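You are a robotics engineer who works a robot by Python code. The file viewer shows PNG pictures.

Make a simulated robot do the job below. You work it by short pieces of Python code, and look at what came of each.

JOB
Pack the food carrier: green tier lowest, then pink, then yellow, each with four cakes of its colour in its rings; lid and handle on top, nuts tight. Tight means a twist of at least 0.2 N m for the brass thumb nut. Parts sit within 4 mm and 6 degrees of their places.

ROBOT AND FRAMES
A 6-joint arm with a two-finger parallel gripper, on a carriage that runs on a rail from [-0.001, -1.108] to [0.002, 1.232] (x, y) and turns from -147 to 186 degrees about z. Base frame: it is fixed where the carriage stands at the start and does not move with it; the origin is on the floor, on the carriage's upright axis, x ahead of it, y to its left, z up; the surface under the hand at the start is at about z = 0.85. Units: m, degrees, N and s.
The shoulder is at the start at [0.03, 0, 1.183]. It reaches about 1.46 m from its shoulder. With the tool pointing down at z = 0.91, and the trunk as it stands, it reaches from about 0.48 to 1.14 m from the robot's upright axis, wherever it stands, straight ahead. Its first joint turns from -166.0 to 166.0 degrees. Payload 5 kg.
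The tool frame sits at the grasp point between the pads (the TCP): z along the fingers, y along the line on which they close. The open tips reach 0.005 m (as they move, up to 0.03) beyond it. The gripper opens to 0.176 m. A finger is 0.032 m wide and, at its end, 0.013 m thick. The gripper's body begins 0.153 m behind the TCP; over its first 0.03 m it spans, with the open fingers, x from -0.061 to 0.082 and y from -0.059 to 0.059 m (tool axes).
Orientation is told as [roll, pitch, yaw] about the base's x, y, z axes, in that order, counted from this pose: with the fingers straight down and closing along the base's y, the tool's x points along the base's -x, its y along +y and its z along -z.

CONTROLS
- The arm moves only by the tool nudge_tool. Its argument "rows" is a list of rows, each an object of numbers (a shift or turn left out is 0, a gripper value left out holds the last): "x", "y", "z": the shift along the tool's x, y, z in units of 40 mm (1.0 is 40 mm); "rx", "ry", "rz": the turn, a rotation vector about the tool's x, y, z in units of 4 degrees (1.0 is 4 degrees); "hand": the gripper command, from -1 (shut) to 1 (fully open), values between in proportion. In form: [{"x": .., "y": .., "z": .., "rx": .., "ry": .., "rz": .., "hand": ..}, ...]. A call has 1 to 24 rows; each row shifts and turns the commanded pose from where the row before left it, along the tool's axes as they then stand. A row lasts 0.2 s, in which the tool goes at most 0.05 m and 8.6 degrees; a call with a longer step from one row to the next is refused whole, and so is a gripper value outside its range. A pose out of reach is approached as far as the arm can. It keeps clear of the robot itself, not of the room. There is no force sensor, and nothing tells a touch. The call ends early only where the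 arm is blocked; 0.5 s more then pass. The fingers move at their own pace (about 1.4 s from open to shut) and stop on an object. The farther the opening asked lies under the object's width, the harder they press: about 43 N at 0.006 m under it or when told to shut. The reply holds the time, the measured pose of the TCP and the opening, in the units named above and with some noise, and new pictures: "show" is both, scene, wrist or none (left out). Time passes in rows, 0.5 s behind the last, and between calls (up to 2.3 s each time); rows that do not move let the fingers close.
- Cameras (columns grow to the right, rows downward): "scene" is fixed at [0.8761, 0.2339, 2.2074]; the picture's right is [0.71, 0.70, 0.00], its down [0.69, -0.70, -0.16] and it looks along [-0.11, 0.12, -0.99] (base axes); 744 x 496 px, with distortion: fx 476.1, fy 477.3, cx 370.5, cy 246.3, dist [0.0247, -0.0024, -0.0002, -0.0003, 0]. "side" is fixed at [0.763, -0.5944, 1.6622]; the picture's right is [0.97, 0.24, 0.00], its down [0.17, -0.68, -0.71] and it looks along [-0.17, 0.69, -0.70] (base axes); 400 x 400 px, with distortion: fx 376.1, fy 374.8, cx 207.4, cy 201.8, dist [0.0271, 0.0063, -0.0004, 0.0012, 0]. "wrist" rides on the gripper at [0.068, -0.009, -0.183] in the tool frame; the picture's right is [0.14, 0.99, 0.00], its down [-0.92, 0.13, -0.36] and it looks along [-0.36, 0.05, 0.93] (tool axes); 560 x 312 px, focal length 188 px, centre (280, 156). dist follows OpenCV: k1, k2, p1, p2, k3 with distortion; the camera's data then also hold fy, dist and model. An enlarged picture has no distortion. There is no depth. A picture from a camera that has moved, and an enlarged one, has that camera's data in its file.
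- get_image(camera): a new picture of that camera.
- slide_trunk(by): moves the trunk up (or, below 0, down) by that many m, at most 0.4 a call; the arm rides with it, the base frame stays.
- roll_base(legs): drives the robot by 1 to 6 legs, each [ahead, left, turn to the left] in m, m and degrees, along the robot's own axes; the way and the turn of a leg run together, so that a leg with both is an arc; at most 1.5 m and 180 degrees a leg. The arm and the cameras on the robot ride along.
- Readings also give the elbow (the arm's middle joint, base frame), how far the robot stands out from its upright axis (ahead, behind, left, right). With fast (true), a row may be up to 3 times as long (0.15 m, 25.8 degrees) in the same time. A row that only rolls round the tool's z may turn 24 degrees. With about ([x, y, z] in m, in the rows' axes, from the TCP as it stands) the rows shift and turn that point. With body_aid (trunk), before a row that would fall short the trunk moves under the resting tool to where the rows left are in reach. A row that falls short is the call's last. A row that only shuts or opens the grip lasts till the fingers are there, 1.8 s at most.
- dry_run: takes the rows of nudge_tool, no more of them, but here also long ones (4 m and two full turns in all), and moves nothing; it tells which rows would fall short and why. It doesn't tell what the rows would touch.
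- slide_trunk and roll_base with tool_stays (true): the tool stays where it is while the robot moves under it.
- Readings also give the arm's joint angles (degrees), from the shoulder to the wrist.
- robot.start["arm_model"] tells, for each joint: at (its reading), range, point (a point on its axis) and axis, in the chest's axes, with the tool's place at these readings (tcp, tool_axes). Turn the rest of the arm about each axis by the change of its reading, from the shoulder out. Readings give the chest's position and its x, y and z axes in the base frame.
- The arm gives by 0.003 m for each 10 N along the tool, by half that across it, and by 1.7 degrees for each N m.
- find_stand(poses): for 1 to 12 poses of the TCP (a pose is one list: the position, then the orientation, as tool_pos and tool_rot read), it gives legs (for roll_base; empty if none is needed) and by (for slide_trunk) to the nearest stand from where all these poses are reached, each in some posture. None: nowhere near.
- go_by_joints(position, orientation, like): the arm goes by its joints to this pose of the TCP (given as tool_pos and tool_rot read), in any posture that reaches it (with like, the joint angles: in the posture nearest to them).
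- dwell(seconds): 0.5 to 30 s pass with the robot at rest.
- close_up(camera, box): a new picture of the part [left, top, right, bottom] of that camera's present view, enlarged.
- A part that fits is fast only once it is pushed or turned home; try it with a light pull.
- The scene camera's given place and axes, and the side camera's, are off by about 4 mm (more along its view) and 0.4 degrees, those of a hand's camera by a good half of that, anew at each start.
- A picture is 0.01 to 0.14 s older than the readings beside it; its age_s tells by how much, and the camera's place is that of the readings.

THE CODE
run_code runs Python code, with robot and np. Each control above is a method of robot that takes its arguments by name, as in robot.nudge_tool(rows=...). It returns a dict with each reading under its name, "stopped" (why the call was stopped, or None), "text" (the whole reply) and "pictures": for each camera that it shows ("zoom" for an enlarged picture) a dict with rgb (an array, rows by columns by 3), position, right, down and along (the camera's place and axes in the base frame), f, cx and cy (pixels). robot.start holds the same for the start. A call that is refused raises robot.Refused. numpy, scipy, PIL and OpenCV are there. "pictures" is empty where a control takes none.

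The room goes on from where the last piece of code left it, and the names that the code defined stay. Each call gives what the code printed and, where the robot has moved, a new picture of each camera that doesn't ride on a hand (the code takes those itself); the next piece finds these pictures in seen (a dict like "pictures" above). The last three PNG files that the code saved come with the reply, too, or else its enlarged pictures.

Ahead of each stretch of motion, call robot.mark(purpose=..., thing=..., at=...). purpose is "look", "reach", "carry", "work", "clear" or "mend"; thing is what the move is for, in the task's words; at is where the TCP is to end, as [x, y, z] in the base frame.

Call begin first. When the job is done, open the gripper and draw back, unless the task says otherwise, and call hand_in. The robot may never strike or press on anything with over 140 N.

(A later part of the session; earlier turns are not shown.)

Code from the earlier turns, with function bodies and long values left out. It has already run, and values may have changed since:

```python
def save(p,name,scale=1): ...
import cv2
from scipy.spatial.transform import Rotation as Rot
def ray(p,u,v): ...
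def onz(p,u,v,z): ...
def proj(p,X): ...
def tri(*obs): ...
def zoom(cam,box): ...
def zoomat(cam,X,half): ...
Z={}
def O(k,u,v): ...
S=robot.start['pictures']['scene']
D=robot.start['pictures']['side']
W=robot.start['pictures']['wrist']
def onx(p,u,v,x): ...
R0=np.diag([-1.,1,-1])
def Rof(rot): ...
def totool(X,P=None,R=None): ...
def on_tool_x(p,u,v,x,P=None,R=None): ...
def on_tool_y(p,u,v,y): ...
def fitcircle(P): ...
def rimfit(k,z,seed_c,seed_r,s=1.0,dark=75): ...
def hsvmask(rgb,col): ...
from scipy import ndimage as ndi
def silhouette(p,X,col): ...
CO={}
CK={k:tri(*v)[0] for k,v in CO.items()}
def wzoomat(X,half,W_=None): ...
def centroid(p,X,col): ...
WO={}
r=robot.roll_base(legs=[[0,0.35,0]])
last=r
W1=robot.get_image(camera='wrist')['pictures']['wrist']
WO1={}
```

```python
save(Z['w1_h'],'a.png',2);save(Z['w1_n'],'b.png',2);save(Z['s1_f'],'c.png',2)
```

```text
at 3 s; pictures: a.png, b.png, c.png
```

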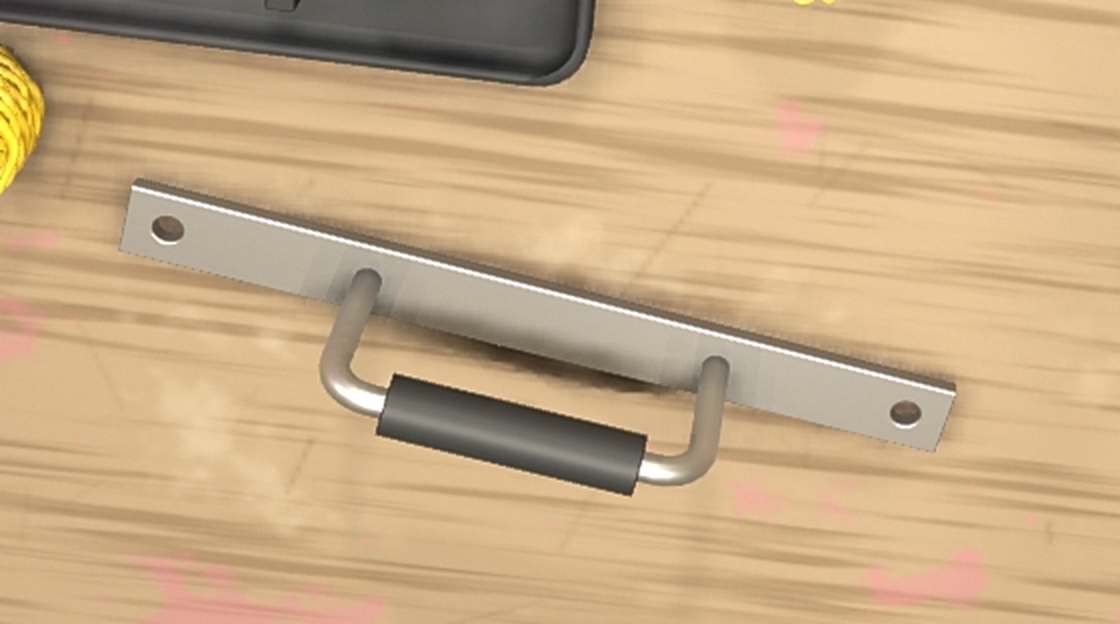

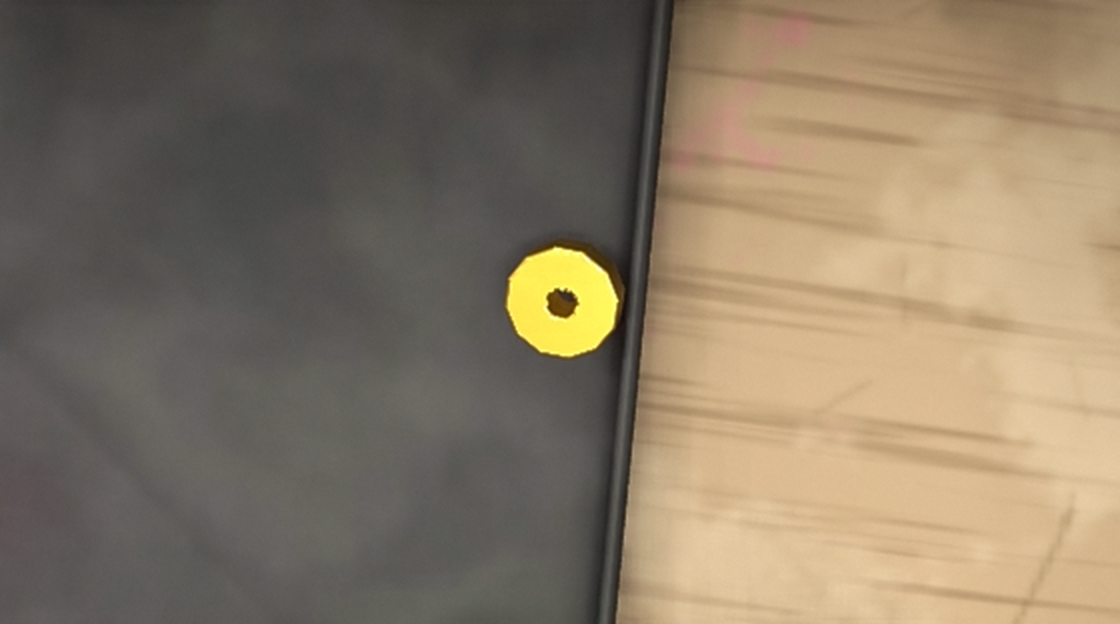

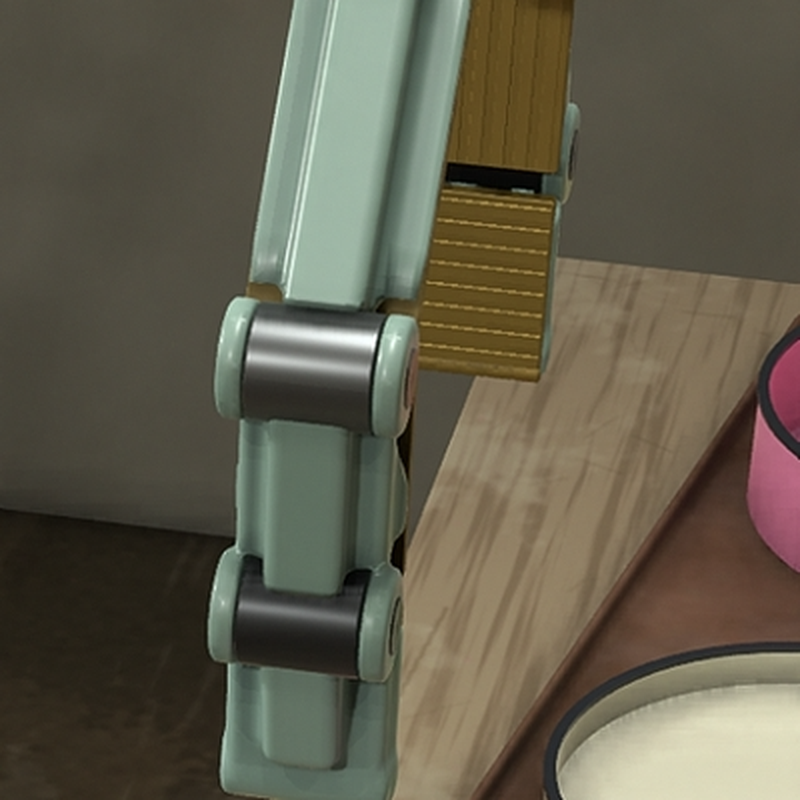

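```python
from scipy.optimize import least_squares
def camname(p):
    if np.allclose(p['position'],S['position']):return 'scene'
    if np.allclose(p['position'],D['position']):return 'side'
    return 'wrist'
def stkey(p): return tuple(np.round(p['position'],4))
def Cm(p): return np.c_[p['right'],p['down'],p['along']].astype(float)
# nominal hand-eye
HE_R=Rot.from_matrix(np.mean([Rof(robot.start['tool_rot']).T@Cm(W),Rof(last['tool_rot']).T@Cm(W1)],0)).as_matrix()
HE_t=np.array([0.0676,-0.0087,-0.1834])
print(HE_R.T, totool(W1['position'],np.array(last['tool_pos']),Rof(last['tool_rot'])))
OBS=[]  # (landmark, picture, u, v, sigma_px, station for hand features)
def add(lm,k,u,v,sig=1.0,st=None):
    p,u,v=O(k,u,v); OBS.append((lm,p,u,v,sig,st))
for lm,obs in {
 'At':[('t_base',306,58),('s_rodA',380,111),('w0_base',1057,222),('w1_A',626,308)],
 'Af':[('t_base',329,209),('s_rodA',354,613),('w0_base',474,109),('w1_A',263,204)],
 'Bt':[('t_base',823,581),('s_rodB',513,120),('w1_B',611,508)],
 'Bf':[('t_base',785,672),('s_rodB',414,628),('w0_fr',894,455),('w1_B',403,111)],
 'Ln':[('t_lid',278,553),('s_lid',307,526),('w0_base',833,418),('w1_L',114,142)],
 'Lf':[('t_lid',792,187),('s_lid',486,215),('w1_L',818,366)],
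 'Pn':[('t_lid',868,114),('t_pink',311,533),('s_lid',515,115),('w1_L',993,433)],
 'Pf':[('t_pink',822,170)],
 'Gn':[('t_green',276,561),('s_green',331,505),('w1_B',992,566)],
 'Gf':[('t_green',805,173),('s_green',458,171)],
 'Yn':[('t_green',864,128),('t_yel',326,578),('s_green',470,137)],
 'Yf':[('t_yel',840,201)],
 'Hn':[('t_handle',300,622),('s_handle',317,706),('w0_h',225,257),('w1_h',168,229)],
 'Hf':[('s_handle',459,104),('w0_h',899,430),('w1_h',905,412)],
 'N1':[('t_nuts',105,363),('s_nuts',82,475),('w1_n',562,303)],
 'N2':[('t_nuts',1007,353),('s_nuts',706,198),('w1_B',139,469)],
 'R1':[('t_green',529,257),('s_green',291,360)],'R3':[('t_green',655,416),('s_green',492,404)],
}.items():
    for o in obs: add(lm,*o)
for k in CK:
    for p,u,v in CO[k]+([WO[k]] if k!='y2' else [])+([WO1[k]] if k in WO1 and k not in('g3',) else []): OBS.append((k,p,u,v,2.5,None))
# hand features: name, sign x, sign y
add(('dj',1,-1),'w0_fl',364,179,1.5,W);add(('dj',1,1),'w0_fr',674,282,1.5,W)
add(('dj',-1,-1),'s0_f',378,590,1.5,W);add(('mj',-1,-1),'s0_f',368,323,1.5,W);add(('dj',-1,1),'s_rodA',292,345,1.5,W)
add(('dj',-1,1),'t0_f',780,348,1.5,W);add(('mj',-1,1),'t0_f',709,340,1.5,W)
add(('dj',-1,-1),'s1_f',395,626,1.5,W1);add(('mj',-1,-1),'s1_f',411,377,1.5,W1);add(('dj',-1,1),'s1_f',574,157,1.5,W1)
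add(('mj',1,1),'g3',802,288,1.5,W)
add(('tip',1,-1),'w0_fl',794,113,2,W);add(('tip',-1,-1),'w0_fl',803,377,2,W);add(('tip',1,1),'w0_fr',283,116,2,W);add(('tip',-1,1),'w0_fr',205,356,2,W)
add(('tip',1,1),'s_rodA',76,590,2,W);add(('tip',-1,1),'s_rodA',256,618,2,W);add(('tip',-1,1),'s1_f',540,381,2,W1)
LM={'dj':np.array([.019,.1,-.043]),'mj':np.array([.02,.103,-.096]),'tip':np.array([.0155,.088,.005])}
for lm in set(o[0] for o in OBS if isinstance(o[0],str)):
    ob=[o[1:4] for o in OBS if o[0]==lm]
    LM[lm]=tri(*ob)[0] if len(ob)>1 else onz(*ob[0],.896)
SAMEZ=[(['At','Bt'],.0002),(['Af','Bf'],.0002),(['Ln','Lf'],.0002),(['Pn','Pf','Gn','Gf','Yn','Yf'],.0002),(['Hn','Hf'],.0002),(['g3','g4','p4','y1','y2','y4'],.0005),(['g1','g2','p1','p2','p3','y3'],.0005),(['R1','R3'],.0002)]
CAL={'scene':np.zeros(6),'side':np.zeros(6),'wrist':np.zeros(6)};STN={}
def corr(p,cal=None,stn=None):
    cal=CAL if cal is None else cal;stn=STN if stn is None else stn
    n=camname(p);c=cal[n];C=Cm(p);pos=np.array(p['position'],float)
    if n=='wrist' and stkey(p) in stn:
        s=stn[stkey(p)];dR=Rot.from_rotvec(s[3:]).as_matrix();tcp=pos-C@HE_R.T@HE_t
        pos=tcp+s[:3]+dR@(pos-tcp);C=dR@C
    pos=pos+C@c[:3];C=C@Rot.from_rotvec(c[3:]).as_matrix()
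    q=dict(p);q.update(position=pos,right=C[:,0],down=C[:,1],along=C[:,2]);return q
def toolpose(pw,stn=None):
    stn=STN if stn is None else stn
    C=Cm(pw);R=C@HE_R.T;tcp=np.array(pw['position'])-R@HE_t
    if stkey(pw) in stn:
        s=stn[stkey(pw)];R=Rot.from_rotvec(s[3:]).as_matrix()@R;tcp=tcp+s[:3]
    return tcp,R
def BA(verbose=True):
    lms=sorted(LM);sts=sorted(set([stkey(o[1]) for o in OBS if camname(o[1])=='wrist']+[stkey(o[5]) for o in OBS if o[5] is not None]))
    x0=np.concatenate([CAL[n] for n in('scene','side','wrist')]+[STN.get(s,np.zeros(6)) for s in sts]+[LM[l] for l in lms])
    def un(x):
        cal={n:x[6*i:6*i+6] for i,n in enumerate(('scene','side','wrist'))}
        stn={s:x[18+6*i:24+6*i] for i,s in enumerate(sts)};b=18+6*len(sts)
        return cal,stn,{l:x[b+3*i:b+3*i+3] for i,l in enumerate(lms)}
    def f(x,det=False):
        cal,stn,lm=un(x);res=[];cache={}
        for l,p,u,v,sig,st in OBS:
            if id(p) not in cache: cache[id(p)]=corr(p,cal,stn)
            if isinstance(l,str):X=lm[l]
            else:
                t,R=toolpose(st,stn);X=t+R@(lm[l[0]]*[l[1],l[2],1])
            res.append((proj(cache[id(p)],X)[0]-[u,v])/sig)
        if det:return res
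        d=np.radians
        for n in('scene','side'):res.append(cal[n]/[.004,.004,.008,d(.35),d(.35),d(.35)])
        res.append(cal['wrist']/[.002,.002,.003,d(.22),d(.22),d(.22)])
        for s in sts:res.append(stn[s]/[.0004,.0004,.0004,d(.07),d(.07),d(.07)])
        for g,sg in SAMEZ:
            z=np.array([lm[l][2] for l in g]);res.append((z-z.mean())/sg)
        res.append((lm['At']-lm['Af'])[:2]/.0003);res.append((lm['Bt']-lm['Bf'])[:2]/.0003)
        res.append((lm['tip']-[.0155,.088,.005])/[.0007,.0005,.0007])
        sp=np.array([np.linalg.norm(lm[a]-lm[b]) for a,b in[('At','Bt'),('Ln','Lf'),('Pn','Pf'),('Gn','Gf'),('Yn','Yf'),('Hn','Hf')]]);res.append((sp-sp.mean())/.0002)
        return np.concatenate(res)
    s=least_squares(f,x0,x_scale=.001,loss='soft_l1',f_scale=2,max_nfev=15)
    cal,stn,lm=un(s.x);CAL.update(cal);STN.update(stn);LM.update(lm)
    cov=np.linalg.inv(s.jac.T@s.jac);sd=un(np.sqrt(np.diag(cov)))
    if verbose:
        print('cost',s.cost,len(s.fun))
        for n in cal:print(n,cal[n][:3]*1000,np.degrees(cal[n][3:]),'sd',sd[0][n][:3]*1000,np.degrees(sd[0][n][3:]))
        for n in stn:print('st',stn[n][:3]*1000,np.degrees(stn[n][3:]))
        for o,e in zip(OBS,f(s.x,True)):
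            if np.abs(e).max()>2:print('out',o[0],camname(o[1]),e)
        for l in lms:print(l,lm[l],sd[2][l]*1000)
BA()
print(np.linalg.norm(LM['At']-LM['Bt']))
```

```text
[[ 0.1368  0.9906  0.0002]
 [-0.9238  0.1277 -0.361 ]
 [-0.3576  0.0492  0.9326]] [ 0.0669 -0.0086 -0.1846]
cost 411.1523345979127 301
scene [24.2174 35.293  -4.2117] [ 1.0825 -0.8991  0.0593] sd [4.7416 5.605  2.4817] [0.2366 0.2014 0.078 ]
side [-3.1482 -3.0035 -1.622 ] [-0.2482  0.3115 -0.1556] sd [1.2752 1.2865 1.9991] [0.0793 0.0831 0.0852]
wrist [-0.441   0.5586  6.1098] [-0.1574  0.101   0.0726] sd [0.3438 0.466  1.0278] [0.0978 0.0773 0.0648]
st [-0.2224 -0.044  -0.0079] [-0.019  -0.0727  0.0543]
st [ 0.141   0.0343 -0.0118] [0.0749 0.0005 0.0049]
out At scene [-4.8198 -6.1562]
out At side [ 2.5075 -0.2036]
out At wrist [-0.671   2.0462]
out Bt scene [-5.2706 -8.8474]
out Bt side [2.8933 1.7468]
out ('dj', -1, 1) scene [69.305  16.0851]
out ('mj', -1, 1) scene [58.2938 10.3151]
Af [0.5861 0.4492 0.8533] [0.7508 0.8647 1.5579]
At [0.5863 0.4493 1.021 ] [0.6926 0.8522 1.2715]
Bf [0.7984 0.4433 0.8533] [0.8753 0.9065 1.5525]
Bt [0.7985 0.4434 1.0211] [0.8572 0.8953 1.2744]
Gf [0.9203 0.8176 0.8967] [1.3111 1.8119 1.7572]
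Gn [0.8859 0.6084 0.8968] [1.0996 1.3459 1.742 ]
Hf [0.9794 0.3096 0.8519] [1.1324 0.9192 1.5025]
Hn [0.9455 0.1003 0.8519] [1.0212 0.7181 1.4895]
Lf [0.7183 0.8524 0.8697] [1.1443 1.9258 1.797 ]
Ln [0.6842 0.643  0.8697] [0.9404 1.4447 1.7913]
N1 [0.7115 0.193  0.8659] [0.7684 0.6371 1.545 ]
N2 [0.9106 0.3938 0.8617] [1.0422 0.9423 1.6941]
Pf [0.7564 1.0852 0.8967] [1.4868 2.4948 1.7576]
Pn [0.7223 0.8757 0.8965] [1.1387 1.9901 1.7569]
R1 [0.8758 0.7501 0.8596] [1.221  1.7617 1.953 ]
R3 [0.9401 0.739  0.8597] [1.295  1.7646 1.952 ]
Yf [0.9579 1.0497 0.8966] [1.6159 2.4173 1.7568]
Yn [0.9238 0.8405 0.8968] [1.3086 1.9202 1.7623]
dj [ 0.0162  0.1052 -0.0385] [0.3286 0.4213 0.9459]
g1 [0.8246 0.1738 0.8645] [1.0364 0.8997 1.4721]
g2 [0.6148 0.0249 0.8644] [0.8755 0.8065 1.4638]
g3 [ 0.7248 -0.1438  0.858 ] [1.0446 0.9896 1.5359]
g4 [ 0.6098 -0.1649  0.8581] [0.9392 0.9749 1.5017]
mj [ 0.0156  0.1064 -0.0884] [0.474  0.6073 0.9777]
p1 [0.6089 0.1709 0.8645] [0.8687 0.8234 1.4725]
p2 [0.7831 0.0339 0.8644] [1.0468 0.942  1.4843]
p3 [0.8473 0.0359 0.8645] [1.0622 0.8758 1.4667]
p4 [ 0.829  -0.1752  0.8579] [1.1473 1.0659 1.5381]
tip [0.0157 0.0874 0.0049] [0.2301 0.4073 0.6869]
y1 [0.5808 0.2847 0.858 ] [0.9028 0.9395 1.5234]
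y2 [0.8197 0.2658 0.8582] [1.1079 1.0513 1.5343]
y3 [0.6219 0.0869 0.8645] [0.8645 0.7996 1.4679]
y4 [0.9155 0.044  0.8581] [1.1662 0.9236 1.5154]
0.21222230583029333
at 3 s; pictures: none, as the robot has not moved
```

```python
def O(k,u,v):
    s=1.5 if k.startswith('t') else 2
    return (Z[k],u/s,v/s)
OBS=[o for o in OBS if o[1] is not Z['t0_f']]
add(('dj',-1,1),'t0_f',780,348,1.5,W);add(('mj',-1,1),'t0_f',709,340,1.5,W)
BA()
print(np.linalg.norm(LM['At']-LM['Bt']))
```

```text
cost 9.837061543021033 301
scene [ 0.7607  1.873  -5.3494] [-0.25    0.0052  0.0114] sd [1.7994 1.6733 2.116 ] [0.0806 0.0831 0.0721]
side [ 0.6218 -1.4206 -0.229 ] [-0.0619  0.0585  0.0122] sd [1.092  1.1768 1.8939] [0.07   0.0703 0.0754]
wrist [-0.4435  0.3705  4.2004] [-0.0757  0.1276  0.0277] sd [0.3268 0.4374 0.894 ] [0.0887 0.0724 0.0594]
st [ 0.2015  0.0356 -0.01  ] [-0.0099  0.0116  0.0086]
st [-0.2272 -0.0373 -0.0099] [ 0.0309 -0.0067 -0.0467]
Af [0.5844 0.4485 0.8555] [0.6738 0.8256 1.4515]
At [0.5844 0.4486 1.0232] [0.6131 0.8064 1.1696]
Bf [0.7961 0.4426 0.8555] [0.7676 0.8553 1.4498]
Bt [0.796  0.4427 1.0233] [0.7246 0.8357 1.1686]
Gf [0.9177 0.8175 0.8982] [1.1925 1.6443 1.645 ]
Gn [0.8834 0.6086 0.8982] [0.9966 1.236  1.6298]
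Hf [0.9766 0.3087 0.8538] [1.0141 0.8517 1.4143]
Hn [0.943  0.0997 0.8538] [0.914  0.6692 1.4024]
Lf [0.7164 0.8505 0.8722] [1.0595 1.7229 1.667 ]
Ln [0.6823 0.6416 0.8722] [0.8627 1.3148 1.6597]
N1 [0.7092 0.1927 0.8684] [0.6725 0.6051 1.4565]
N2 [0.9083 0.3936 0.863 ] [0.9451 0.9018 1.6061]
Pf [0.7546 1.0831 0.8982] [1.3803 2.2068 1.6451]
Pn [0.7202 0.8742 0.8981] [1.0625 1.7861 1.6437]
R1 [0.8738 0.7507 0.8601] [1.115  1.6113 1.8299]
R3 [0.9381 0.74   0.8601] [1.1766 1.6068 1.8299]
Yf [0.9557 1.0502 0.8981] [1.4821 2.1519 1.6434]
Yn [0.9213 0.8413 0.8982] [1.1989 1.7321 1.6511]
dj [ 0.0171  0.1056 -0.0396] [0.2812 0.3254 0.8916]
g1 [0.8221 0.1732 0.867 ] [0.9545 0.8735 1.3974]
g2 [0.6129 0.0249 0.867 ] [0.7959 0.7681 1.3879]
g3 [ 0.7226 -0.1439  0.8609] [0.9328 0.9293 1.45  ]
g4 [ 0.6079 -0.1646  0.861 ] [0.8486 0.9149 1.4166]
mj [ 0.0172  0.1069 -0.0894] [0.3754 0.435  0.9158]
p1 [0.6071 0.1707 0.867 ] [0.7992 0.8    1.3969]
p2 [0.7807 0.0334 0.867 ] [0.9501 0.8987 1.4079]
p3 [0.8447 0.0354 0.867 ] [0.9728 0.843  1.3914]
p4 [ 0.8265 -0.1757  0.8609] [1.0256 0.9816 1.4484]
tip [0.0159 0.0882 0.0049] [0.2119 0.341  0.6814]
y1 [0.5792 0.2843 0.8608] [0.8348 0.9181 1.4406]
y2 [0.8173 0.2652 0.8609] [1.028  1.0199 1.4484]
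y3 [0.62   0.0868 0.867 ] [0.7938 0.7706 1.3926]
y4 [0.9127 0.0433 0.8609] [1.0733 0.8871 1.4325]
0.21170598371609467
at 3 s; pictures: none, as the robot has not moved
```

```python
from scipy.spatial.transform import Slerp
CMD={'p':np.array([0.627,0.2722,1.1951]),'R':Rof([0,-0.03,0.03])}
def hand_for(w): return float(np.clip(2*w/0.176-1,-1,1))
def rpy(R): return Rot.from_matrix(R@R0).as_euler('xyz',degrees=True)
def Ry(yaw): return Rof([0,0,yaw])
LOG=[]
def plan(wps,blend=0.04,acc=0.014,wmax=8.2):
    # wps: (pos, R or yaw or None, vmax per row, opening or None)
    P=[CMD['p']];Rs=[CMD['R']];V=[];Hs=[]
    for w in wps:
        P.append(np.array(w[0],float));R=w[1]
        Rs.append(Rs[-1] if R is None else (Ry(R) if np.isscalar(R) else R));V.append(w[2] if len(w)>2 and w[2] else 0.045);Hs.append(w[3] if len(w)>3 else None)
    n=len(V);N=200;u=np.linspace(0,n,n*N+1);seg=np.minimum(u.astype(int),n-1);fr=u-seg
    P=np.array(P);pos=P[seg]+(P[seg+1]-P[seg])*fr[:,None];L=np.linalg.norm(np.diff(P,axis=0),axis=1)
    for i in range(1,n):
        b=blend[i-1] if hasattr(blend,'__len__') else blend
        b=min(b,.5*L[i-1],.5*L[i])
        if b<1e-4:continue
        f0=b/L[i-1];f1=b/L[i];A=P[i]+(P[i-1]-P[i])*f0;B=P[i]+(P[i+1]-P[i])*f1
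        m=(u>=i-f0)&(u<=i+f1);t=np.where(u[m]<i,.5*(u[m]-i+f0)/f0,.5+.5*(u[m]-i)/f1)[:,None]
        pos[m]=(1-t)**2*A+2*t*(1-t)*P[i]+t*t*B
    sl=Slerp(np.arange(n+1),Rot.from_matrix(np.array(Rs)));rs=sl(u)
    dp=np.linalg.norm(np.diff(pos,axis=0),axis=1);da=np.degrees((rs[:-1].inv()*rs[1:]).magnitude())
    ds=np.hypot(dp,da*.003)+1e-9
    vl=ds/np.maximum(np.maximum(dp/np.array(V)[seg[:-1]],da/wmax),1e-9)
    v=np.r_[0,np.minimum(vl[:-1],vl[1:]),0]
    for i in range(1,len(v)):v[i]=min(v[i],np.sqrt(v[i-1]**2+2*acc*ds[i-1]))
    for i in range(len(v)-2,-1,-1):v[i]=min(v[i],np.sqrt(v[i+1]**2+2*acc*ds[i]))
    t=np.r_[0,np.cumsum(2*ds/(v[:-1]+v[1:]))];K=max(1,int(np.ceil(t[-1]-1e-6)))
    uu=np.clip(np.interp(np.arange(1,K+1)*t[-1]/K,t,u),0,n);out=[]
    for x in uu:
        s=min(int(np.ceil(x-1e-9))-1,n-1)
        hs=[h for h in Hs[:s+1] if h is not None]
        out.append((np.array([np.interp(x,u,pos[:,j]) for j in range(3)]),sl([x]).as_matrix()[0],hs[-1] if hs else None))
    return out
def torows(poses):
    p,R=CMD['p'],CMD['R'];rows=[]
    for q,Q,h in poses:
        d=R.T@(q-p)/.04;w=Rot.from_matrix(R.T@Q).as_rotvec(degrees=True)/4
        row=dict(x=float(d[0]),y=float(d[1]),z=float(d[2]),rx=float(w[0]),ry=float(w[1]),rz=float(w[2]))
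        if h is not None:row['hand']=hand_for(h)
        rows.append(row);p,R=q,Q
    return rows
def report(r):
    global last;last=r
    e=(np.array(r['tool_pos'])-CMD['p'])*1000;er=Rot.from_matrix(Rof(r['tool_rot'])@CMD['R'].T).as_rotvec(degrees=True)
    LOG.append((r['clock'],CMD['p'].copy(),CMD['R'].copy(),e,er,r['opening']))
    print('t',r['clock'],'pos',r['tool_pos'],'rot',r['tool_rot'],'open',r['opening'],'err mm',e.round(1),'deg',er.round(2),'j6',r['joint angles'][-1],'stopped',r['stopped'])
def run(poses,dry=False):
    if dry:
        rows=torows(poses);print(len(rows),robot.dry_run(rows=rows[:24])['text']);return
    for i in range(0,len(poses),24):
        ch=poses[i:i+24];r=robot.nudge_tool(rows=torows(ch))
        CMD['p'],CMD['R']=ch[-1][0].copy(),ch[-1][1].copy();report(r)
        if r['stopped']:
            print(r['text']);raise RuntimeError('stopped')
    return r
def go(wps,dry=False,**k):
    ps=plan(wps,**k)
    if len(ps)>24:print('rows',len(ps))
    return run(ps,dry)
def grip(w): return run([(CMD['p'],CMD['R'],w)])
def wrist():
    return robot.get_image(camera='wrist')['pictures']['wrist']
def tierpose(a,b):
    c=(LM[a]+LM[b])/2;d=LM[b]-LM[a];return c,np.degrees(np.arctan2(d[1],d[0]))
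def ydir(yaw): return np.array([-np.sin(np.radians(yaw)),np.cos(np.radians(yaw)),0])
def xdir(yaw): return np.array([np.cos(np.radians(yaw)),np.sin(np.radians(yaw)),0])
cG,yG=tierpose('Gn','Gf');gp=cG+.088*ydir(yG);print(cG,yG,gp)
hov=gp+[0,0,.065]
wp=[([0.76,0.60,1.11],68,.048,0.030),(hov,yG,.04)]
go(wp,dry=True,blend=.1)
robot.mark(purpose='reach',thing='green tier',at=hov.tolist())
go(wp,blend=.1)
W2=wrist();save(W2,'a.png',2)
```

```text
[0.9005 0.7131 0.8982] 80.68212672393915 [0.8137 0.7273 0.8982]
17 every row is in reach
t 6.5 pos [0.813, 0.7291, 0.9632] rot [-0.1, 0.0, 80.8] open 0.0305 err mm [-0.7  1.8  0. ] deg [-0.02 -0.1   0.12] j6 -54.9 stopped None
at 7 s; pictures: scene, side, a.png
```

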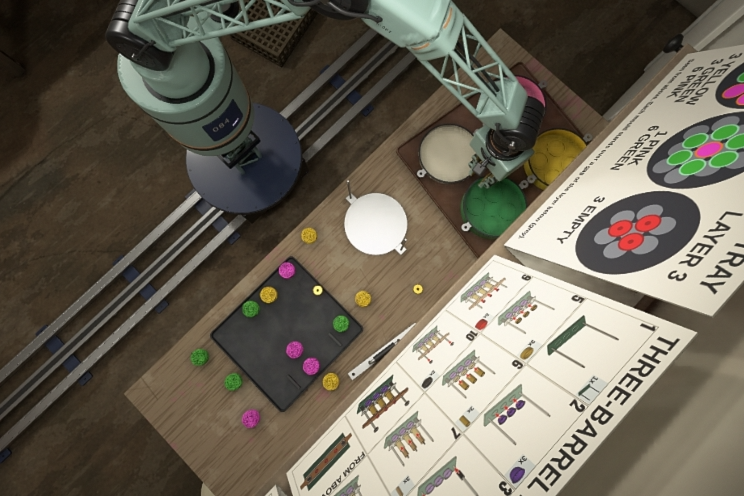

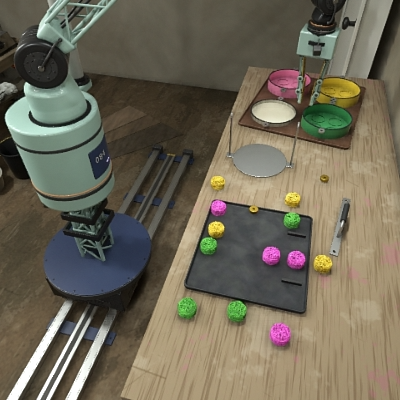

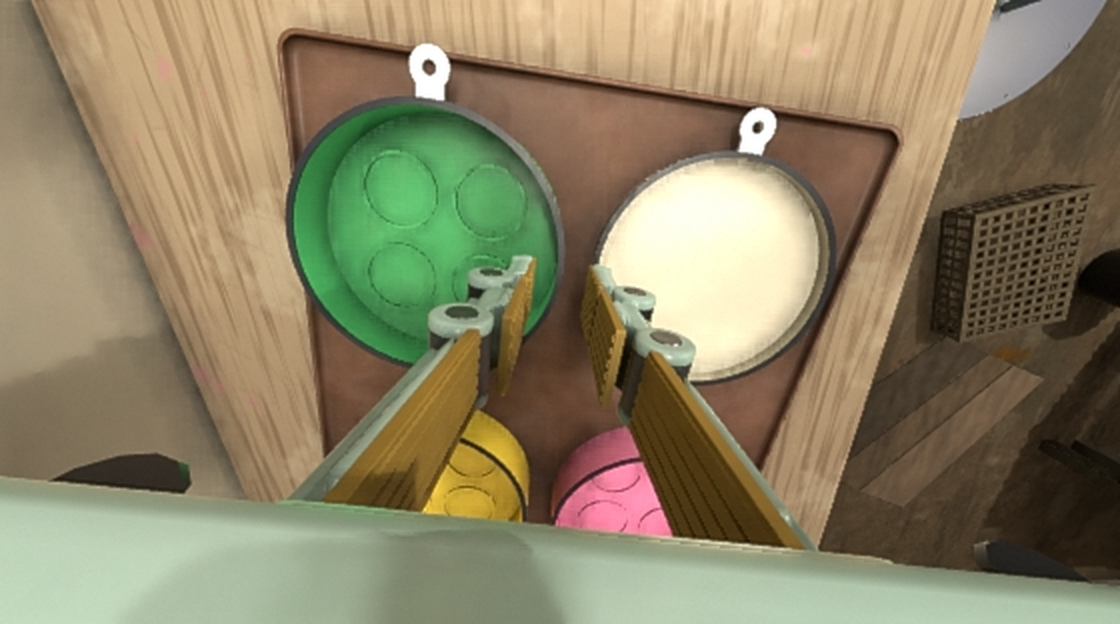

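```python
Z['w2_G']=zoom('wrist',[170,15,300,87]); save(Z['w2_G'],'a.png',2)
Z['w2_f']=zoom('wrist',[210,120,360,204]); save(Z['w2_f'],'b.png',2)
Z['s2_f']=zoom('side',[275,55,342,122]); save(Z['s2_f'],'c.png',2)
Z['w2_L']=zoom('wrist',[332,40,426,92])
def blob(p,X,rad=.0045,thr=None,show=False):
    # centre of a small hole in a bright ear, by ellipse fit
    q=corr(p);c=proj(q,X)[0];return c
for l,k in[('Gn','w2_G'),('Ln','w2_L')]:print(l,proj(corr(Z[k]),LM[l])*2)
```

```text
Gn [[377.8569 144.2188]]
Ln [[569.5273 273.6588]]
at 7 s; pictures: a.png, b.png, c.png
```

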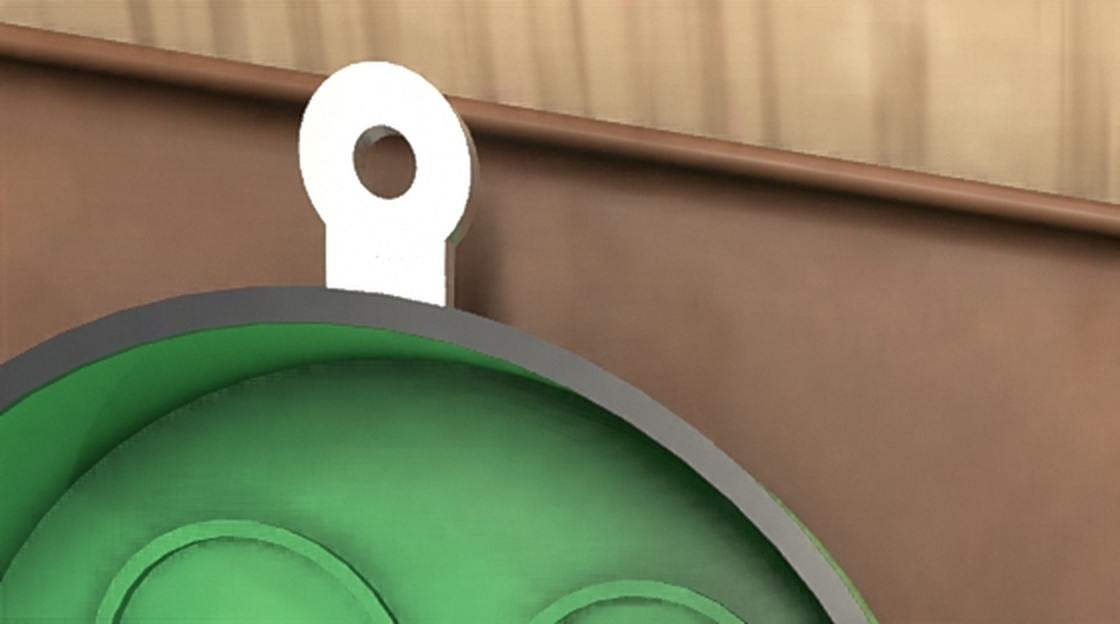

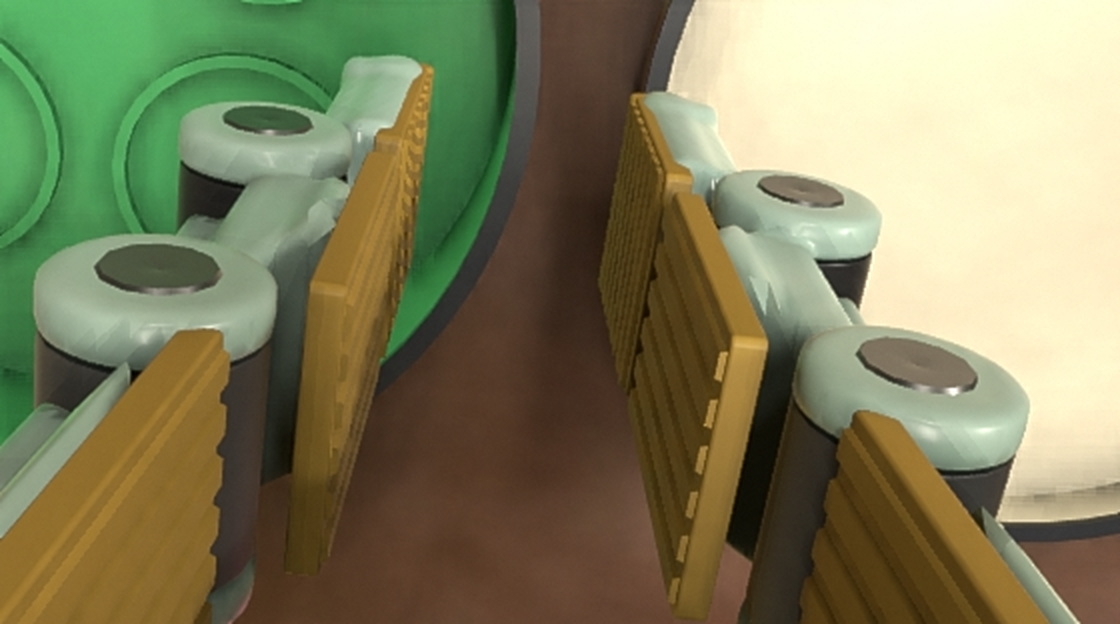

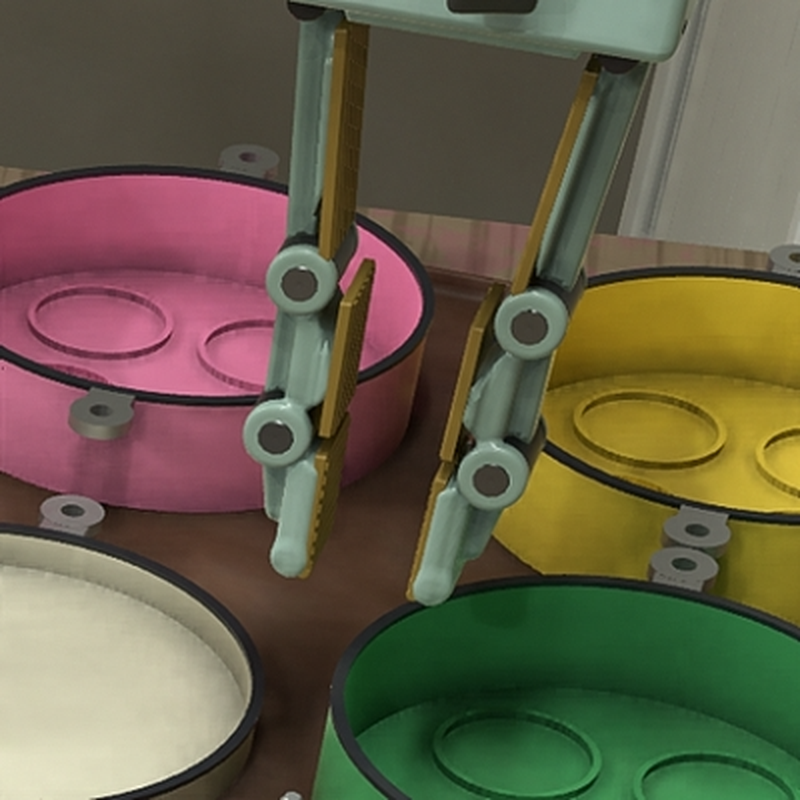

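```python
save(Z['w2_L'],'a.png',2)
```

```text
at 7 s; pictures: a.png
```

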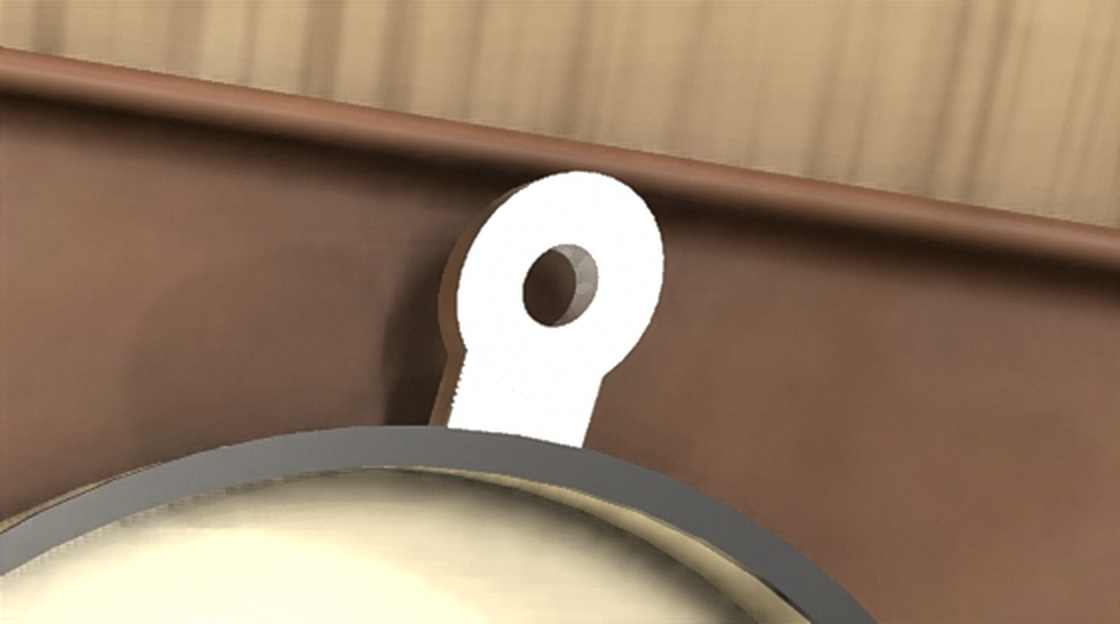

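```python
add('Gn','w2_G',385,162);add('Ln','w2_L',560,285)
add(('dj2',1,-1),'w2_f',268,120,1.5,W2);add(('dj2',1,1),'w2_f',801,191,1.5,W2);add(('mj2',1,-1),'w2_f',158,267,1.5,W2);add(('mj2',1,1),'w2_f',917,364,1.5,W2)
add(('dj2',1,1),'s2_f',275,436,1,W2);add(('dj2',1,-1),'s2_f',491,480,1,W2);add(('mj2',1,1),'s2_f',298,284,1,W2);add(('mj2',1,-1),'s2_f',529,327,1,W2)
add(('tip2',1,1),'s2_f',308,577,2,W2);add(('tip2',1,-1),'s2_f',409,598,2,W2);add(('tip2',1,-1),'w2_f',433,68,2,W2);add(('tip2',1,1),'w2_f',633,95,2,W2)
add('Pf','s2_f',249,157)
LM.update(dj2=np.array([.017,.033,-.017]),mj2=np.array([.017,.034,-.066]),tip2=np.array([.016,.015,.028]))
BA()
```

```text
cost 12.766247012385787 337
scene [ 1.3264  1.3066 -6.4879] [-0.2673 -0.0138 -0.0165] sd [1.7429 1.6217 1.3477] [0.0739 0.0775 0.0544]
side [ 1.1165 -2.0084 -1.5174] [-0.1267  0.0141  0.013 ] sd [0.9062 1.0444 1.4681] [0.0535 0.05   0.0647]
wrist [-0.2854  0.5191  4.0712] [-0.0296  0.0968  0.0072] sd [0.2256 0.4144 0.8762] [0.0784 0.0572 0.051 ]
st [ 0.2066 -0.0985 -0.0357] [-0.0294  0.0013  0.0217]
st [-0.332   0.1137 -0.2468] [ 0.0285 -0.0048 -0.0143]
st [ 0.079  -0.0265  0.2542] [-0.0089  0.0244 -0.0284]
Af [0.5839 0.4489 0.8542] [0.4181 0.4846 1.1377]
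At [0.584  0.4489 1.0223] [0.3668 0.4678 1.0098]
Bf [0.796  0.4431 0.8541] [0.4496 0.4929 1.1342]
Bt [0.7959 0.4431 1.0224] [0.4084 0.4781 1.0099]
Gf [0.9176 0.8191 0.8962] [0.6442 0.6657 1.1797]
Gn [0.8835 0.6098 0.8962] [0.4858 0.4779 1.1624]
Hf [0.9768 0.3089 0.8527] [0.6689 0.5793 1.1641]
Hn [0.9433 0.0996 0.8527] [0.6576 0.5196 1.1615]
Lf [0.7159 0.8518 0.8705] [0.5876 0.6386 1.1668]
Ln [0.682  0.6424 0.8705] [0.4523 0.4517 1.1498]
N1 [0.7091 0.1926 0.8675] [0.5385 0.4949 1.2876]
N2 [0.9084 0.394  0.8617] [0.6013 0.5943 1.3453]
Pf [0.7539 1.085  0.8962] [0.7749 0.9439 1.1883]
Pn [0.7197 0.8757 0.8962] [0.5739 0.7513 1.1818]
R1 [0.8737 0.7519 0.8582] [0.6226 0.8815 1.3818]
R3 [0.9382 0.7413 0.8582] [0.64   0.8906 1.3817]
Yf [0.9557 1.0521 0.8962] [0.8485 0.9655 1.1844]
Yn [0.9212 0.8429 0.8962] [0.6211 0.7711 1.1866]
dj [ 0.0171  0.1057 -0.0396] [0.2756 0.3057 0.8901]
dj2 [ 0.0172  0.0331 -0.015 ] [0.4655 0.2613 1.2333]
g1 [0.8222 0.1732 0.8661] [0.8116 0.7832 1.2392]
g2 [0.6128 0.0246 0.8661] [0.746  0.7277 1.2356]
g3 [ 0.7227 -0.1444  0.8601] [0.8839 0.8441 1.2929]
g4 [ 0.6079 -0.1652  0.8602] [0.8112 0.8146 1.2625]
mj [ 0.0172  0.1069 -0.0895] [0.3696 0.4191 0.9076]
mj2 [ 0.017   0.0344 -0.0647] [0.4965 0.2663 1.1902]
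p1 [0.6069 0.1706 0.8662] [0.7164 0.7428 1.2425]
p2 [0.7808 0.0332 0.8661] [0.864  0.849  1.2532]
p3 [0.8449 0.0352 0.8661] [0.8477 0.7682 1.2344]
p4 [ 0.8268 -0.1762  0.8601] [0.934  0.8611 1.2912]
tip [0.0159 0.0883 0.0049] [0.2105 0.3356 0.6796]
tip2 [0.0156 0.0156 0.0302] [0.639  0.4068 1.6068]
y1 [0.5788 0.2842 0.86  ] [0.7108 0.8046 1.2797]
y2 [0.8173 0.2653 0.8601] [0.8701 0.8982 1.2862]
y3 [0.6198 0.0865 0.8662] [0.7321 0.7319 1.2397]
y4 [0.913  0.0431 0.86  ] [0.9024 0.7943 1.2703]
at 7 s; pictures: none, as the robot has not moved
```

```python
def ext(w): return 0.005+np.sqrt(.091**2-(w/2-.025)**2)-.0657
cG,yG=tierpose('Gn','Gf');gp=cG+.088*ydir(yG);gp[2]=0.901
off=np.array([-0.0004,0.0012,0]);CMD['p']=CMD['p']+off
robot.mark(purpose='reach',thing='green tier',at=gp.tolist())
go([(gp,yG,.02,0.019)])
grip(0.0)
W3=wrist();save(W3,'a.png',2)
Z['s3']=zoom('side',[280,75,360,155]); save(Z['s3'],'b.png',2)
```

```text
t 8.0 pos [0.8128, 0.7296, 0.9011] rot [-0.1, 0.0, 80.8] open 0.0189 err mm [-0.9  1.   0.1] deg [-0.02 -0.1   0.07] j6 -55.0 stopped None
t 8.8 pos [0.8127, 0.7296, 0.9011] rot [-0.1, 0.0, 80.8] open 0.0059 err mm [-1.   1.   0.1] deg [-0.02 -0.1   0.07] j6 -54.9 stopped None
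at 9 s; pictures: scene, side, a.png, b.png
```

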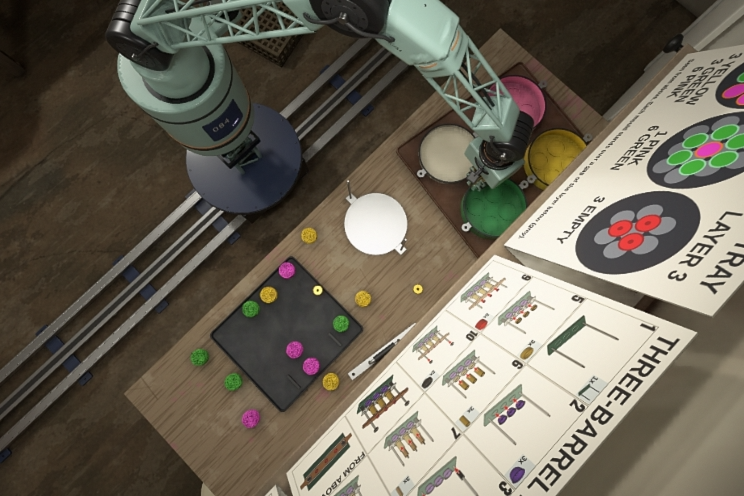

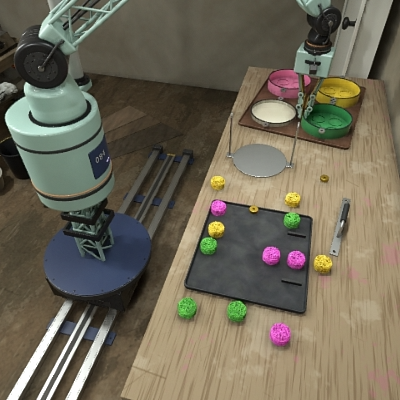

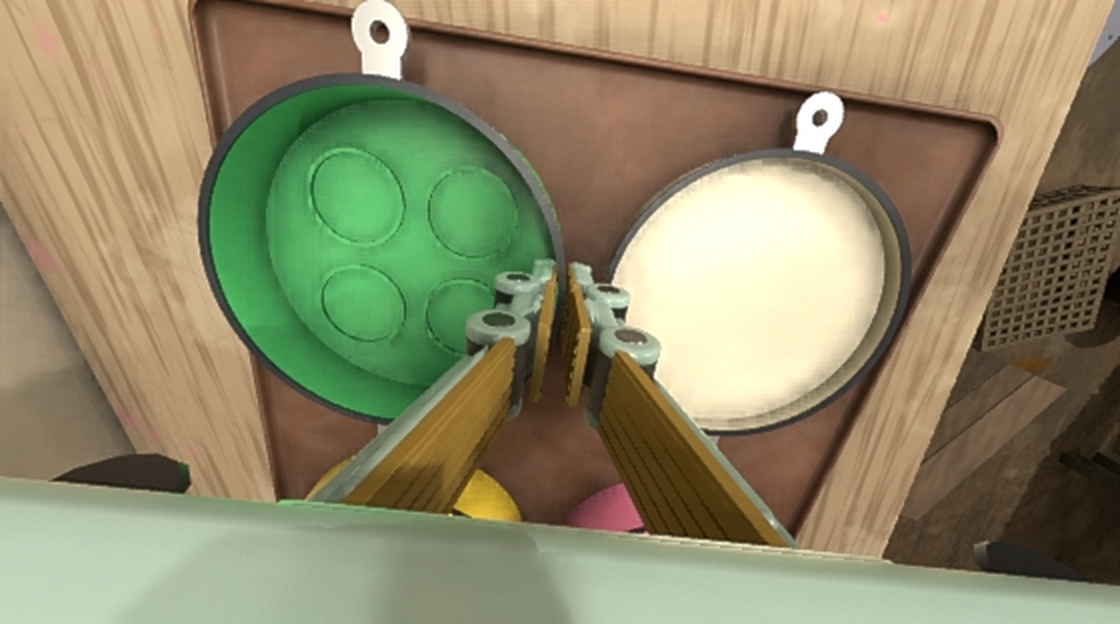

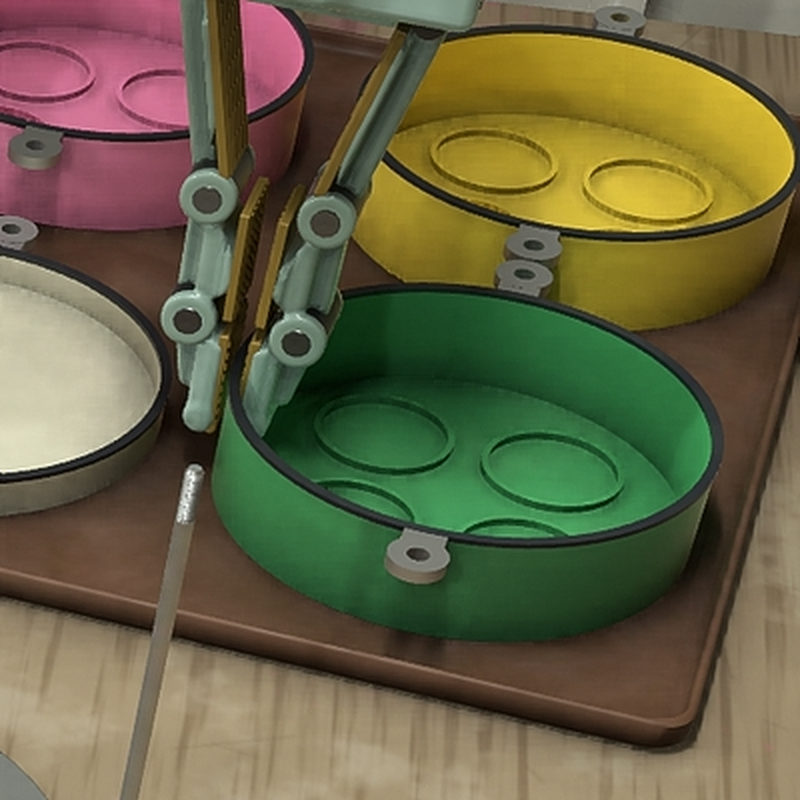

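```python
from scipy.ndimage import map_coordinates
def holefit(p,X,r0=.004,draw=None,polar=None):
    # edge points of a hole round X (in the level plane of X): bright plate outside, strongest step along rays
    q=corr(p);g=cv2.GaussianBlur(np.asarray(p['rgb']).astype('float32'),(0,0),.7);X=np.array(X,float)
    for it,(lo,hi) in enumerate([(.3,1.75),(.6,1.4),(.8,1.2)]):
        pts=[];rr=np.linspace(lo*r0,hi*r0,60)
        for a in np.radians(np.arange(0,360,6)):
            P=X+np.outer(rr,[np.cos(a),np.sin(a),0]);uv=proj(q,P)-.5
            v=np.stack([map_coordinates(g[...,c],[uv[:,1],uv[:,0]],order=1,mode='nearest') for c in range(3)],1)
            d=np.linalg.norm(v-v[-3:].mean(0),axis=1);d=ndi.gaussian_filter1d(d,1);gr=-np.gradient(d)
            pk=[i for i in range(1,59) if gr[i]>=gr[i-1] and gr[i]>=gr[i+1] and gr[i]>.3*gr.max()]
            if pk:pts.append(P[pk[-1]])
        pts=np.array(pts);c0=fitcircle(pts)
        s=least_squares(lambda x:(np.linalg.norm(pts[:,:2]-x[:2],axis=1)-x[2])/.00015,[*c0[0],c0[1]],loss='cauchy',x_scale=.001)
        X[:2]=s.x[:2];r0=s.x[2]
    return proj(q,X)[0],X,r0,float(np.mean(np.abs(s.fun)<2))
def cz(cam,X,half=None):
    base=corr(wrist()) if cam=='wrist' else corr(robot.start['pictures'][cam])
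    u,v=proj(base,X)[0];Wd,Ht={'wrist':(560,312),'scene':(744,496),'side':(400,400)}[cam]
    half=half or Ht/12+.5;hw=half*Wd/Ht
    u=np.clip(u,hw,Wd-hw);v=np.clip(v,half,Ht-half)
    return zoom(cam,[u-hw,v-half,u+hw,v+half])
Z['w3_G']=cz('wrist',LM['Gn']);Z['w3_L']=cz('wrist',LM['Ln'])
for k,l in[('w3_G','Gn'),('w3_L','Ln'),('w2_G','Gn'),('w2_L','Ln')]:
    h=holefit(Z[k],LM[l]);print(k,h,(h[1]-LM[l])*1000)
def rimpts(p,c,zfun,r0=.0888,angs=np.arange(0,360,3),w=.007):
    # centre line of the dark rim band
    q=corr(p);g=np.asarray(p['rgb']).astype('float32');out=[]
    for a in np.radians(angs):
        rr=np.linspace(r0-w,r0+w,71);P=np.c_[c[0]+rr*np.cos(a),c[1]+rr*np.sin(a),np.zeros(71)];P[:,2]=zfun(P)
        uv=proj(q,P)-.5
        if uv.min()<0 or uv[:,0].max()>g.shape[1]-1 or uv[:,1].max()>g.shape[0]-1:continue
        v=np.stack([map_coordinates(g[...,k],[uv[:,1],uv[:,0]],order=1) for k in range(3)],1);out.append((a,rr,v))
    return out
tp,tR=toolpose(W3)
EAR0=tR.T@(holefit(Z['w3_G'],LM['Gn'])[1]-tp);print('ear in tool',EAR0,tR.T@(LM['Gf']-tp))
Z['w3_rim']=zoom('wrist',[90,0,310,220]);save(Z['w3_rim'],'a.png',2);save(Z['w3_G'],'b.png',2)
```

```text
w3_G (array([273.1331,  95.2971]), array([0.8845, 0.6101, 0.8962]), np.float64(0.004182479093524367), 1.0) [1.0231 0.2256 0.    ]
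w3_L (array([282.0473, 160.1083]), array([0.6815, 0.643 , 0.8705]), np.float64(0.004150790582471061), 1.0) [-0.4951  0.5991  0.    ]
w2_G (array([192.4076,  81.2651]), array([0.8835, 0.6099, 0.8962]), np.float64(0.004095462998321207), 1.0) [0.0361 0.1197 0.    ]
w2_L (array([280.2358, 142.9074]), array([0.682 , 0.6425, 0.8705]), np.float64(0.004085019128702033), 1.0) [0.0229 0.0325 0.    ]
ear in tool [ 0.1061 -0.0884  0.0045] [-0.1055 -0.0879  0.0049]
at 9 s; pictures: a.png, b.png
```

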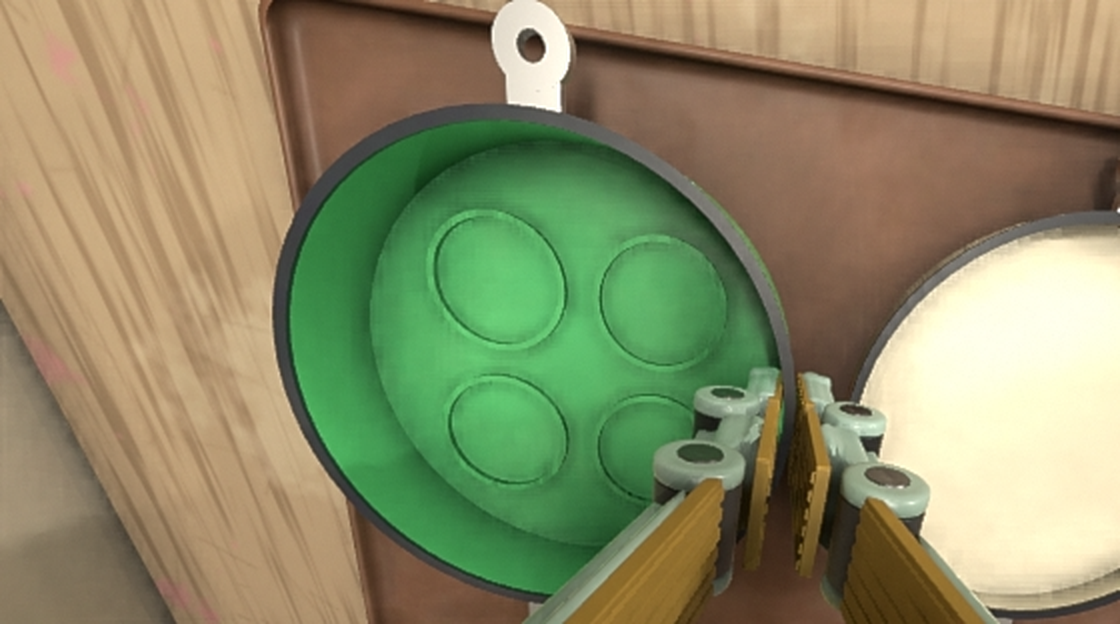

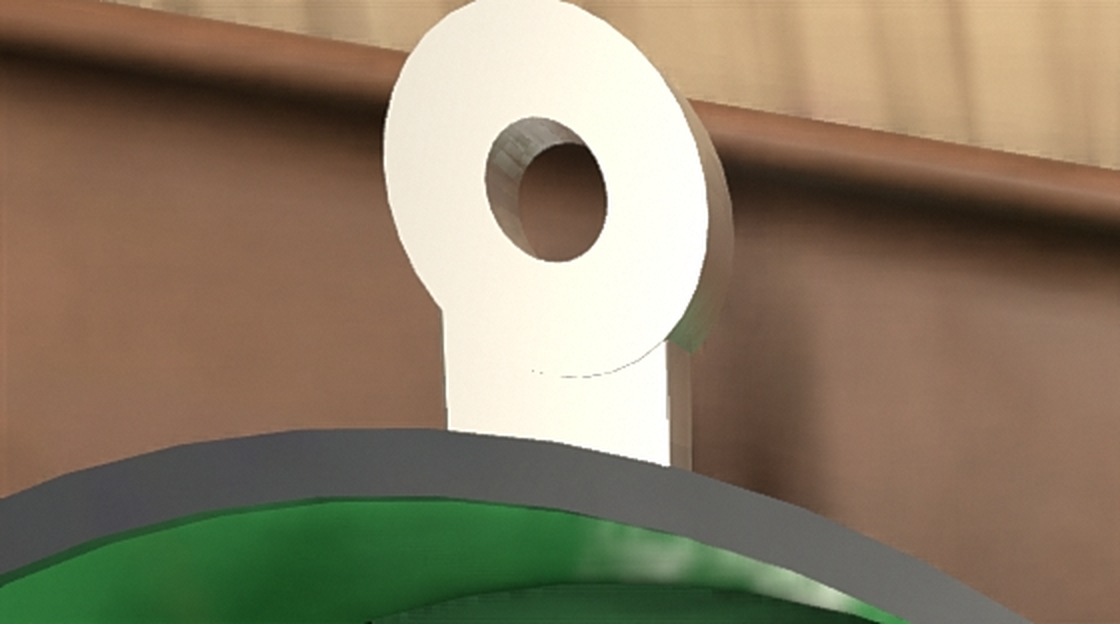

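```python
cB,yB=tierpose('At','Bt');print(cB,yB)
place=cB+.088*ydir(yB);place[2]=1.047
wp=[(CMD['p']+[0,0,.075],None,.03),([0.745,0.65,1.092],36,.04),([place[0],place[1],1.097],yB,.035),(place,yB,.02)]
go(wp,dry=True,blend=[.04,.06,.025])
robot.mark(purpose='carry',thing='green tier',at=place.tolist())
go(wp,blend=[.04,.06,.025])
W4=wrist();save(W4,'a.png',2)
tp,tR=toolpose(W4);eA=tp+tR@EAR0;eB=tp+tR@(EAR0*[-1,1,1])
Z['s4_A']=cz('side',eA);Z['s4_B']=cz('side',eB);Z['t4_B']=cz('scene',eB);Z['w4_A']=cz('wrist',eA);Z['t4_A']=cz('scene',eA)
save(Z['w4_A'],'b.png',2);save(Z['t4_B'],'c.png',1.5)
```

```text
[0.69   0.446  1.0223] -1.5715706049167324
17 every row is in reach
t 12.7 pos [0.6934, 0.5334, 1.0467] rot [0.3, -0.3, -1.7] open 0.0059 err mm [ 1.  -0.6 -0.3] deg [ 0.29 -0.31 -0.13] j6 16.8 stopped None
at 13 s; pictures: scene, side, a.png, b.png, c.png
```

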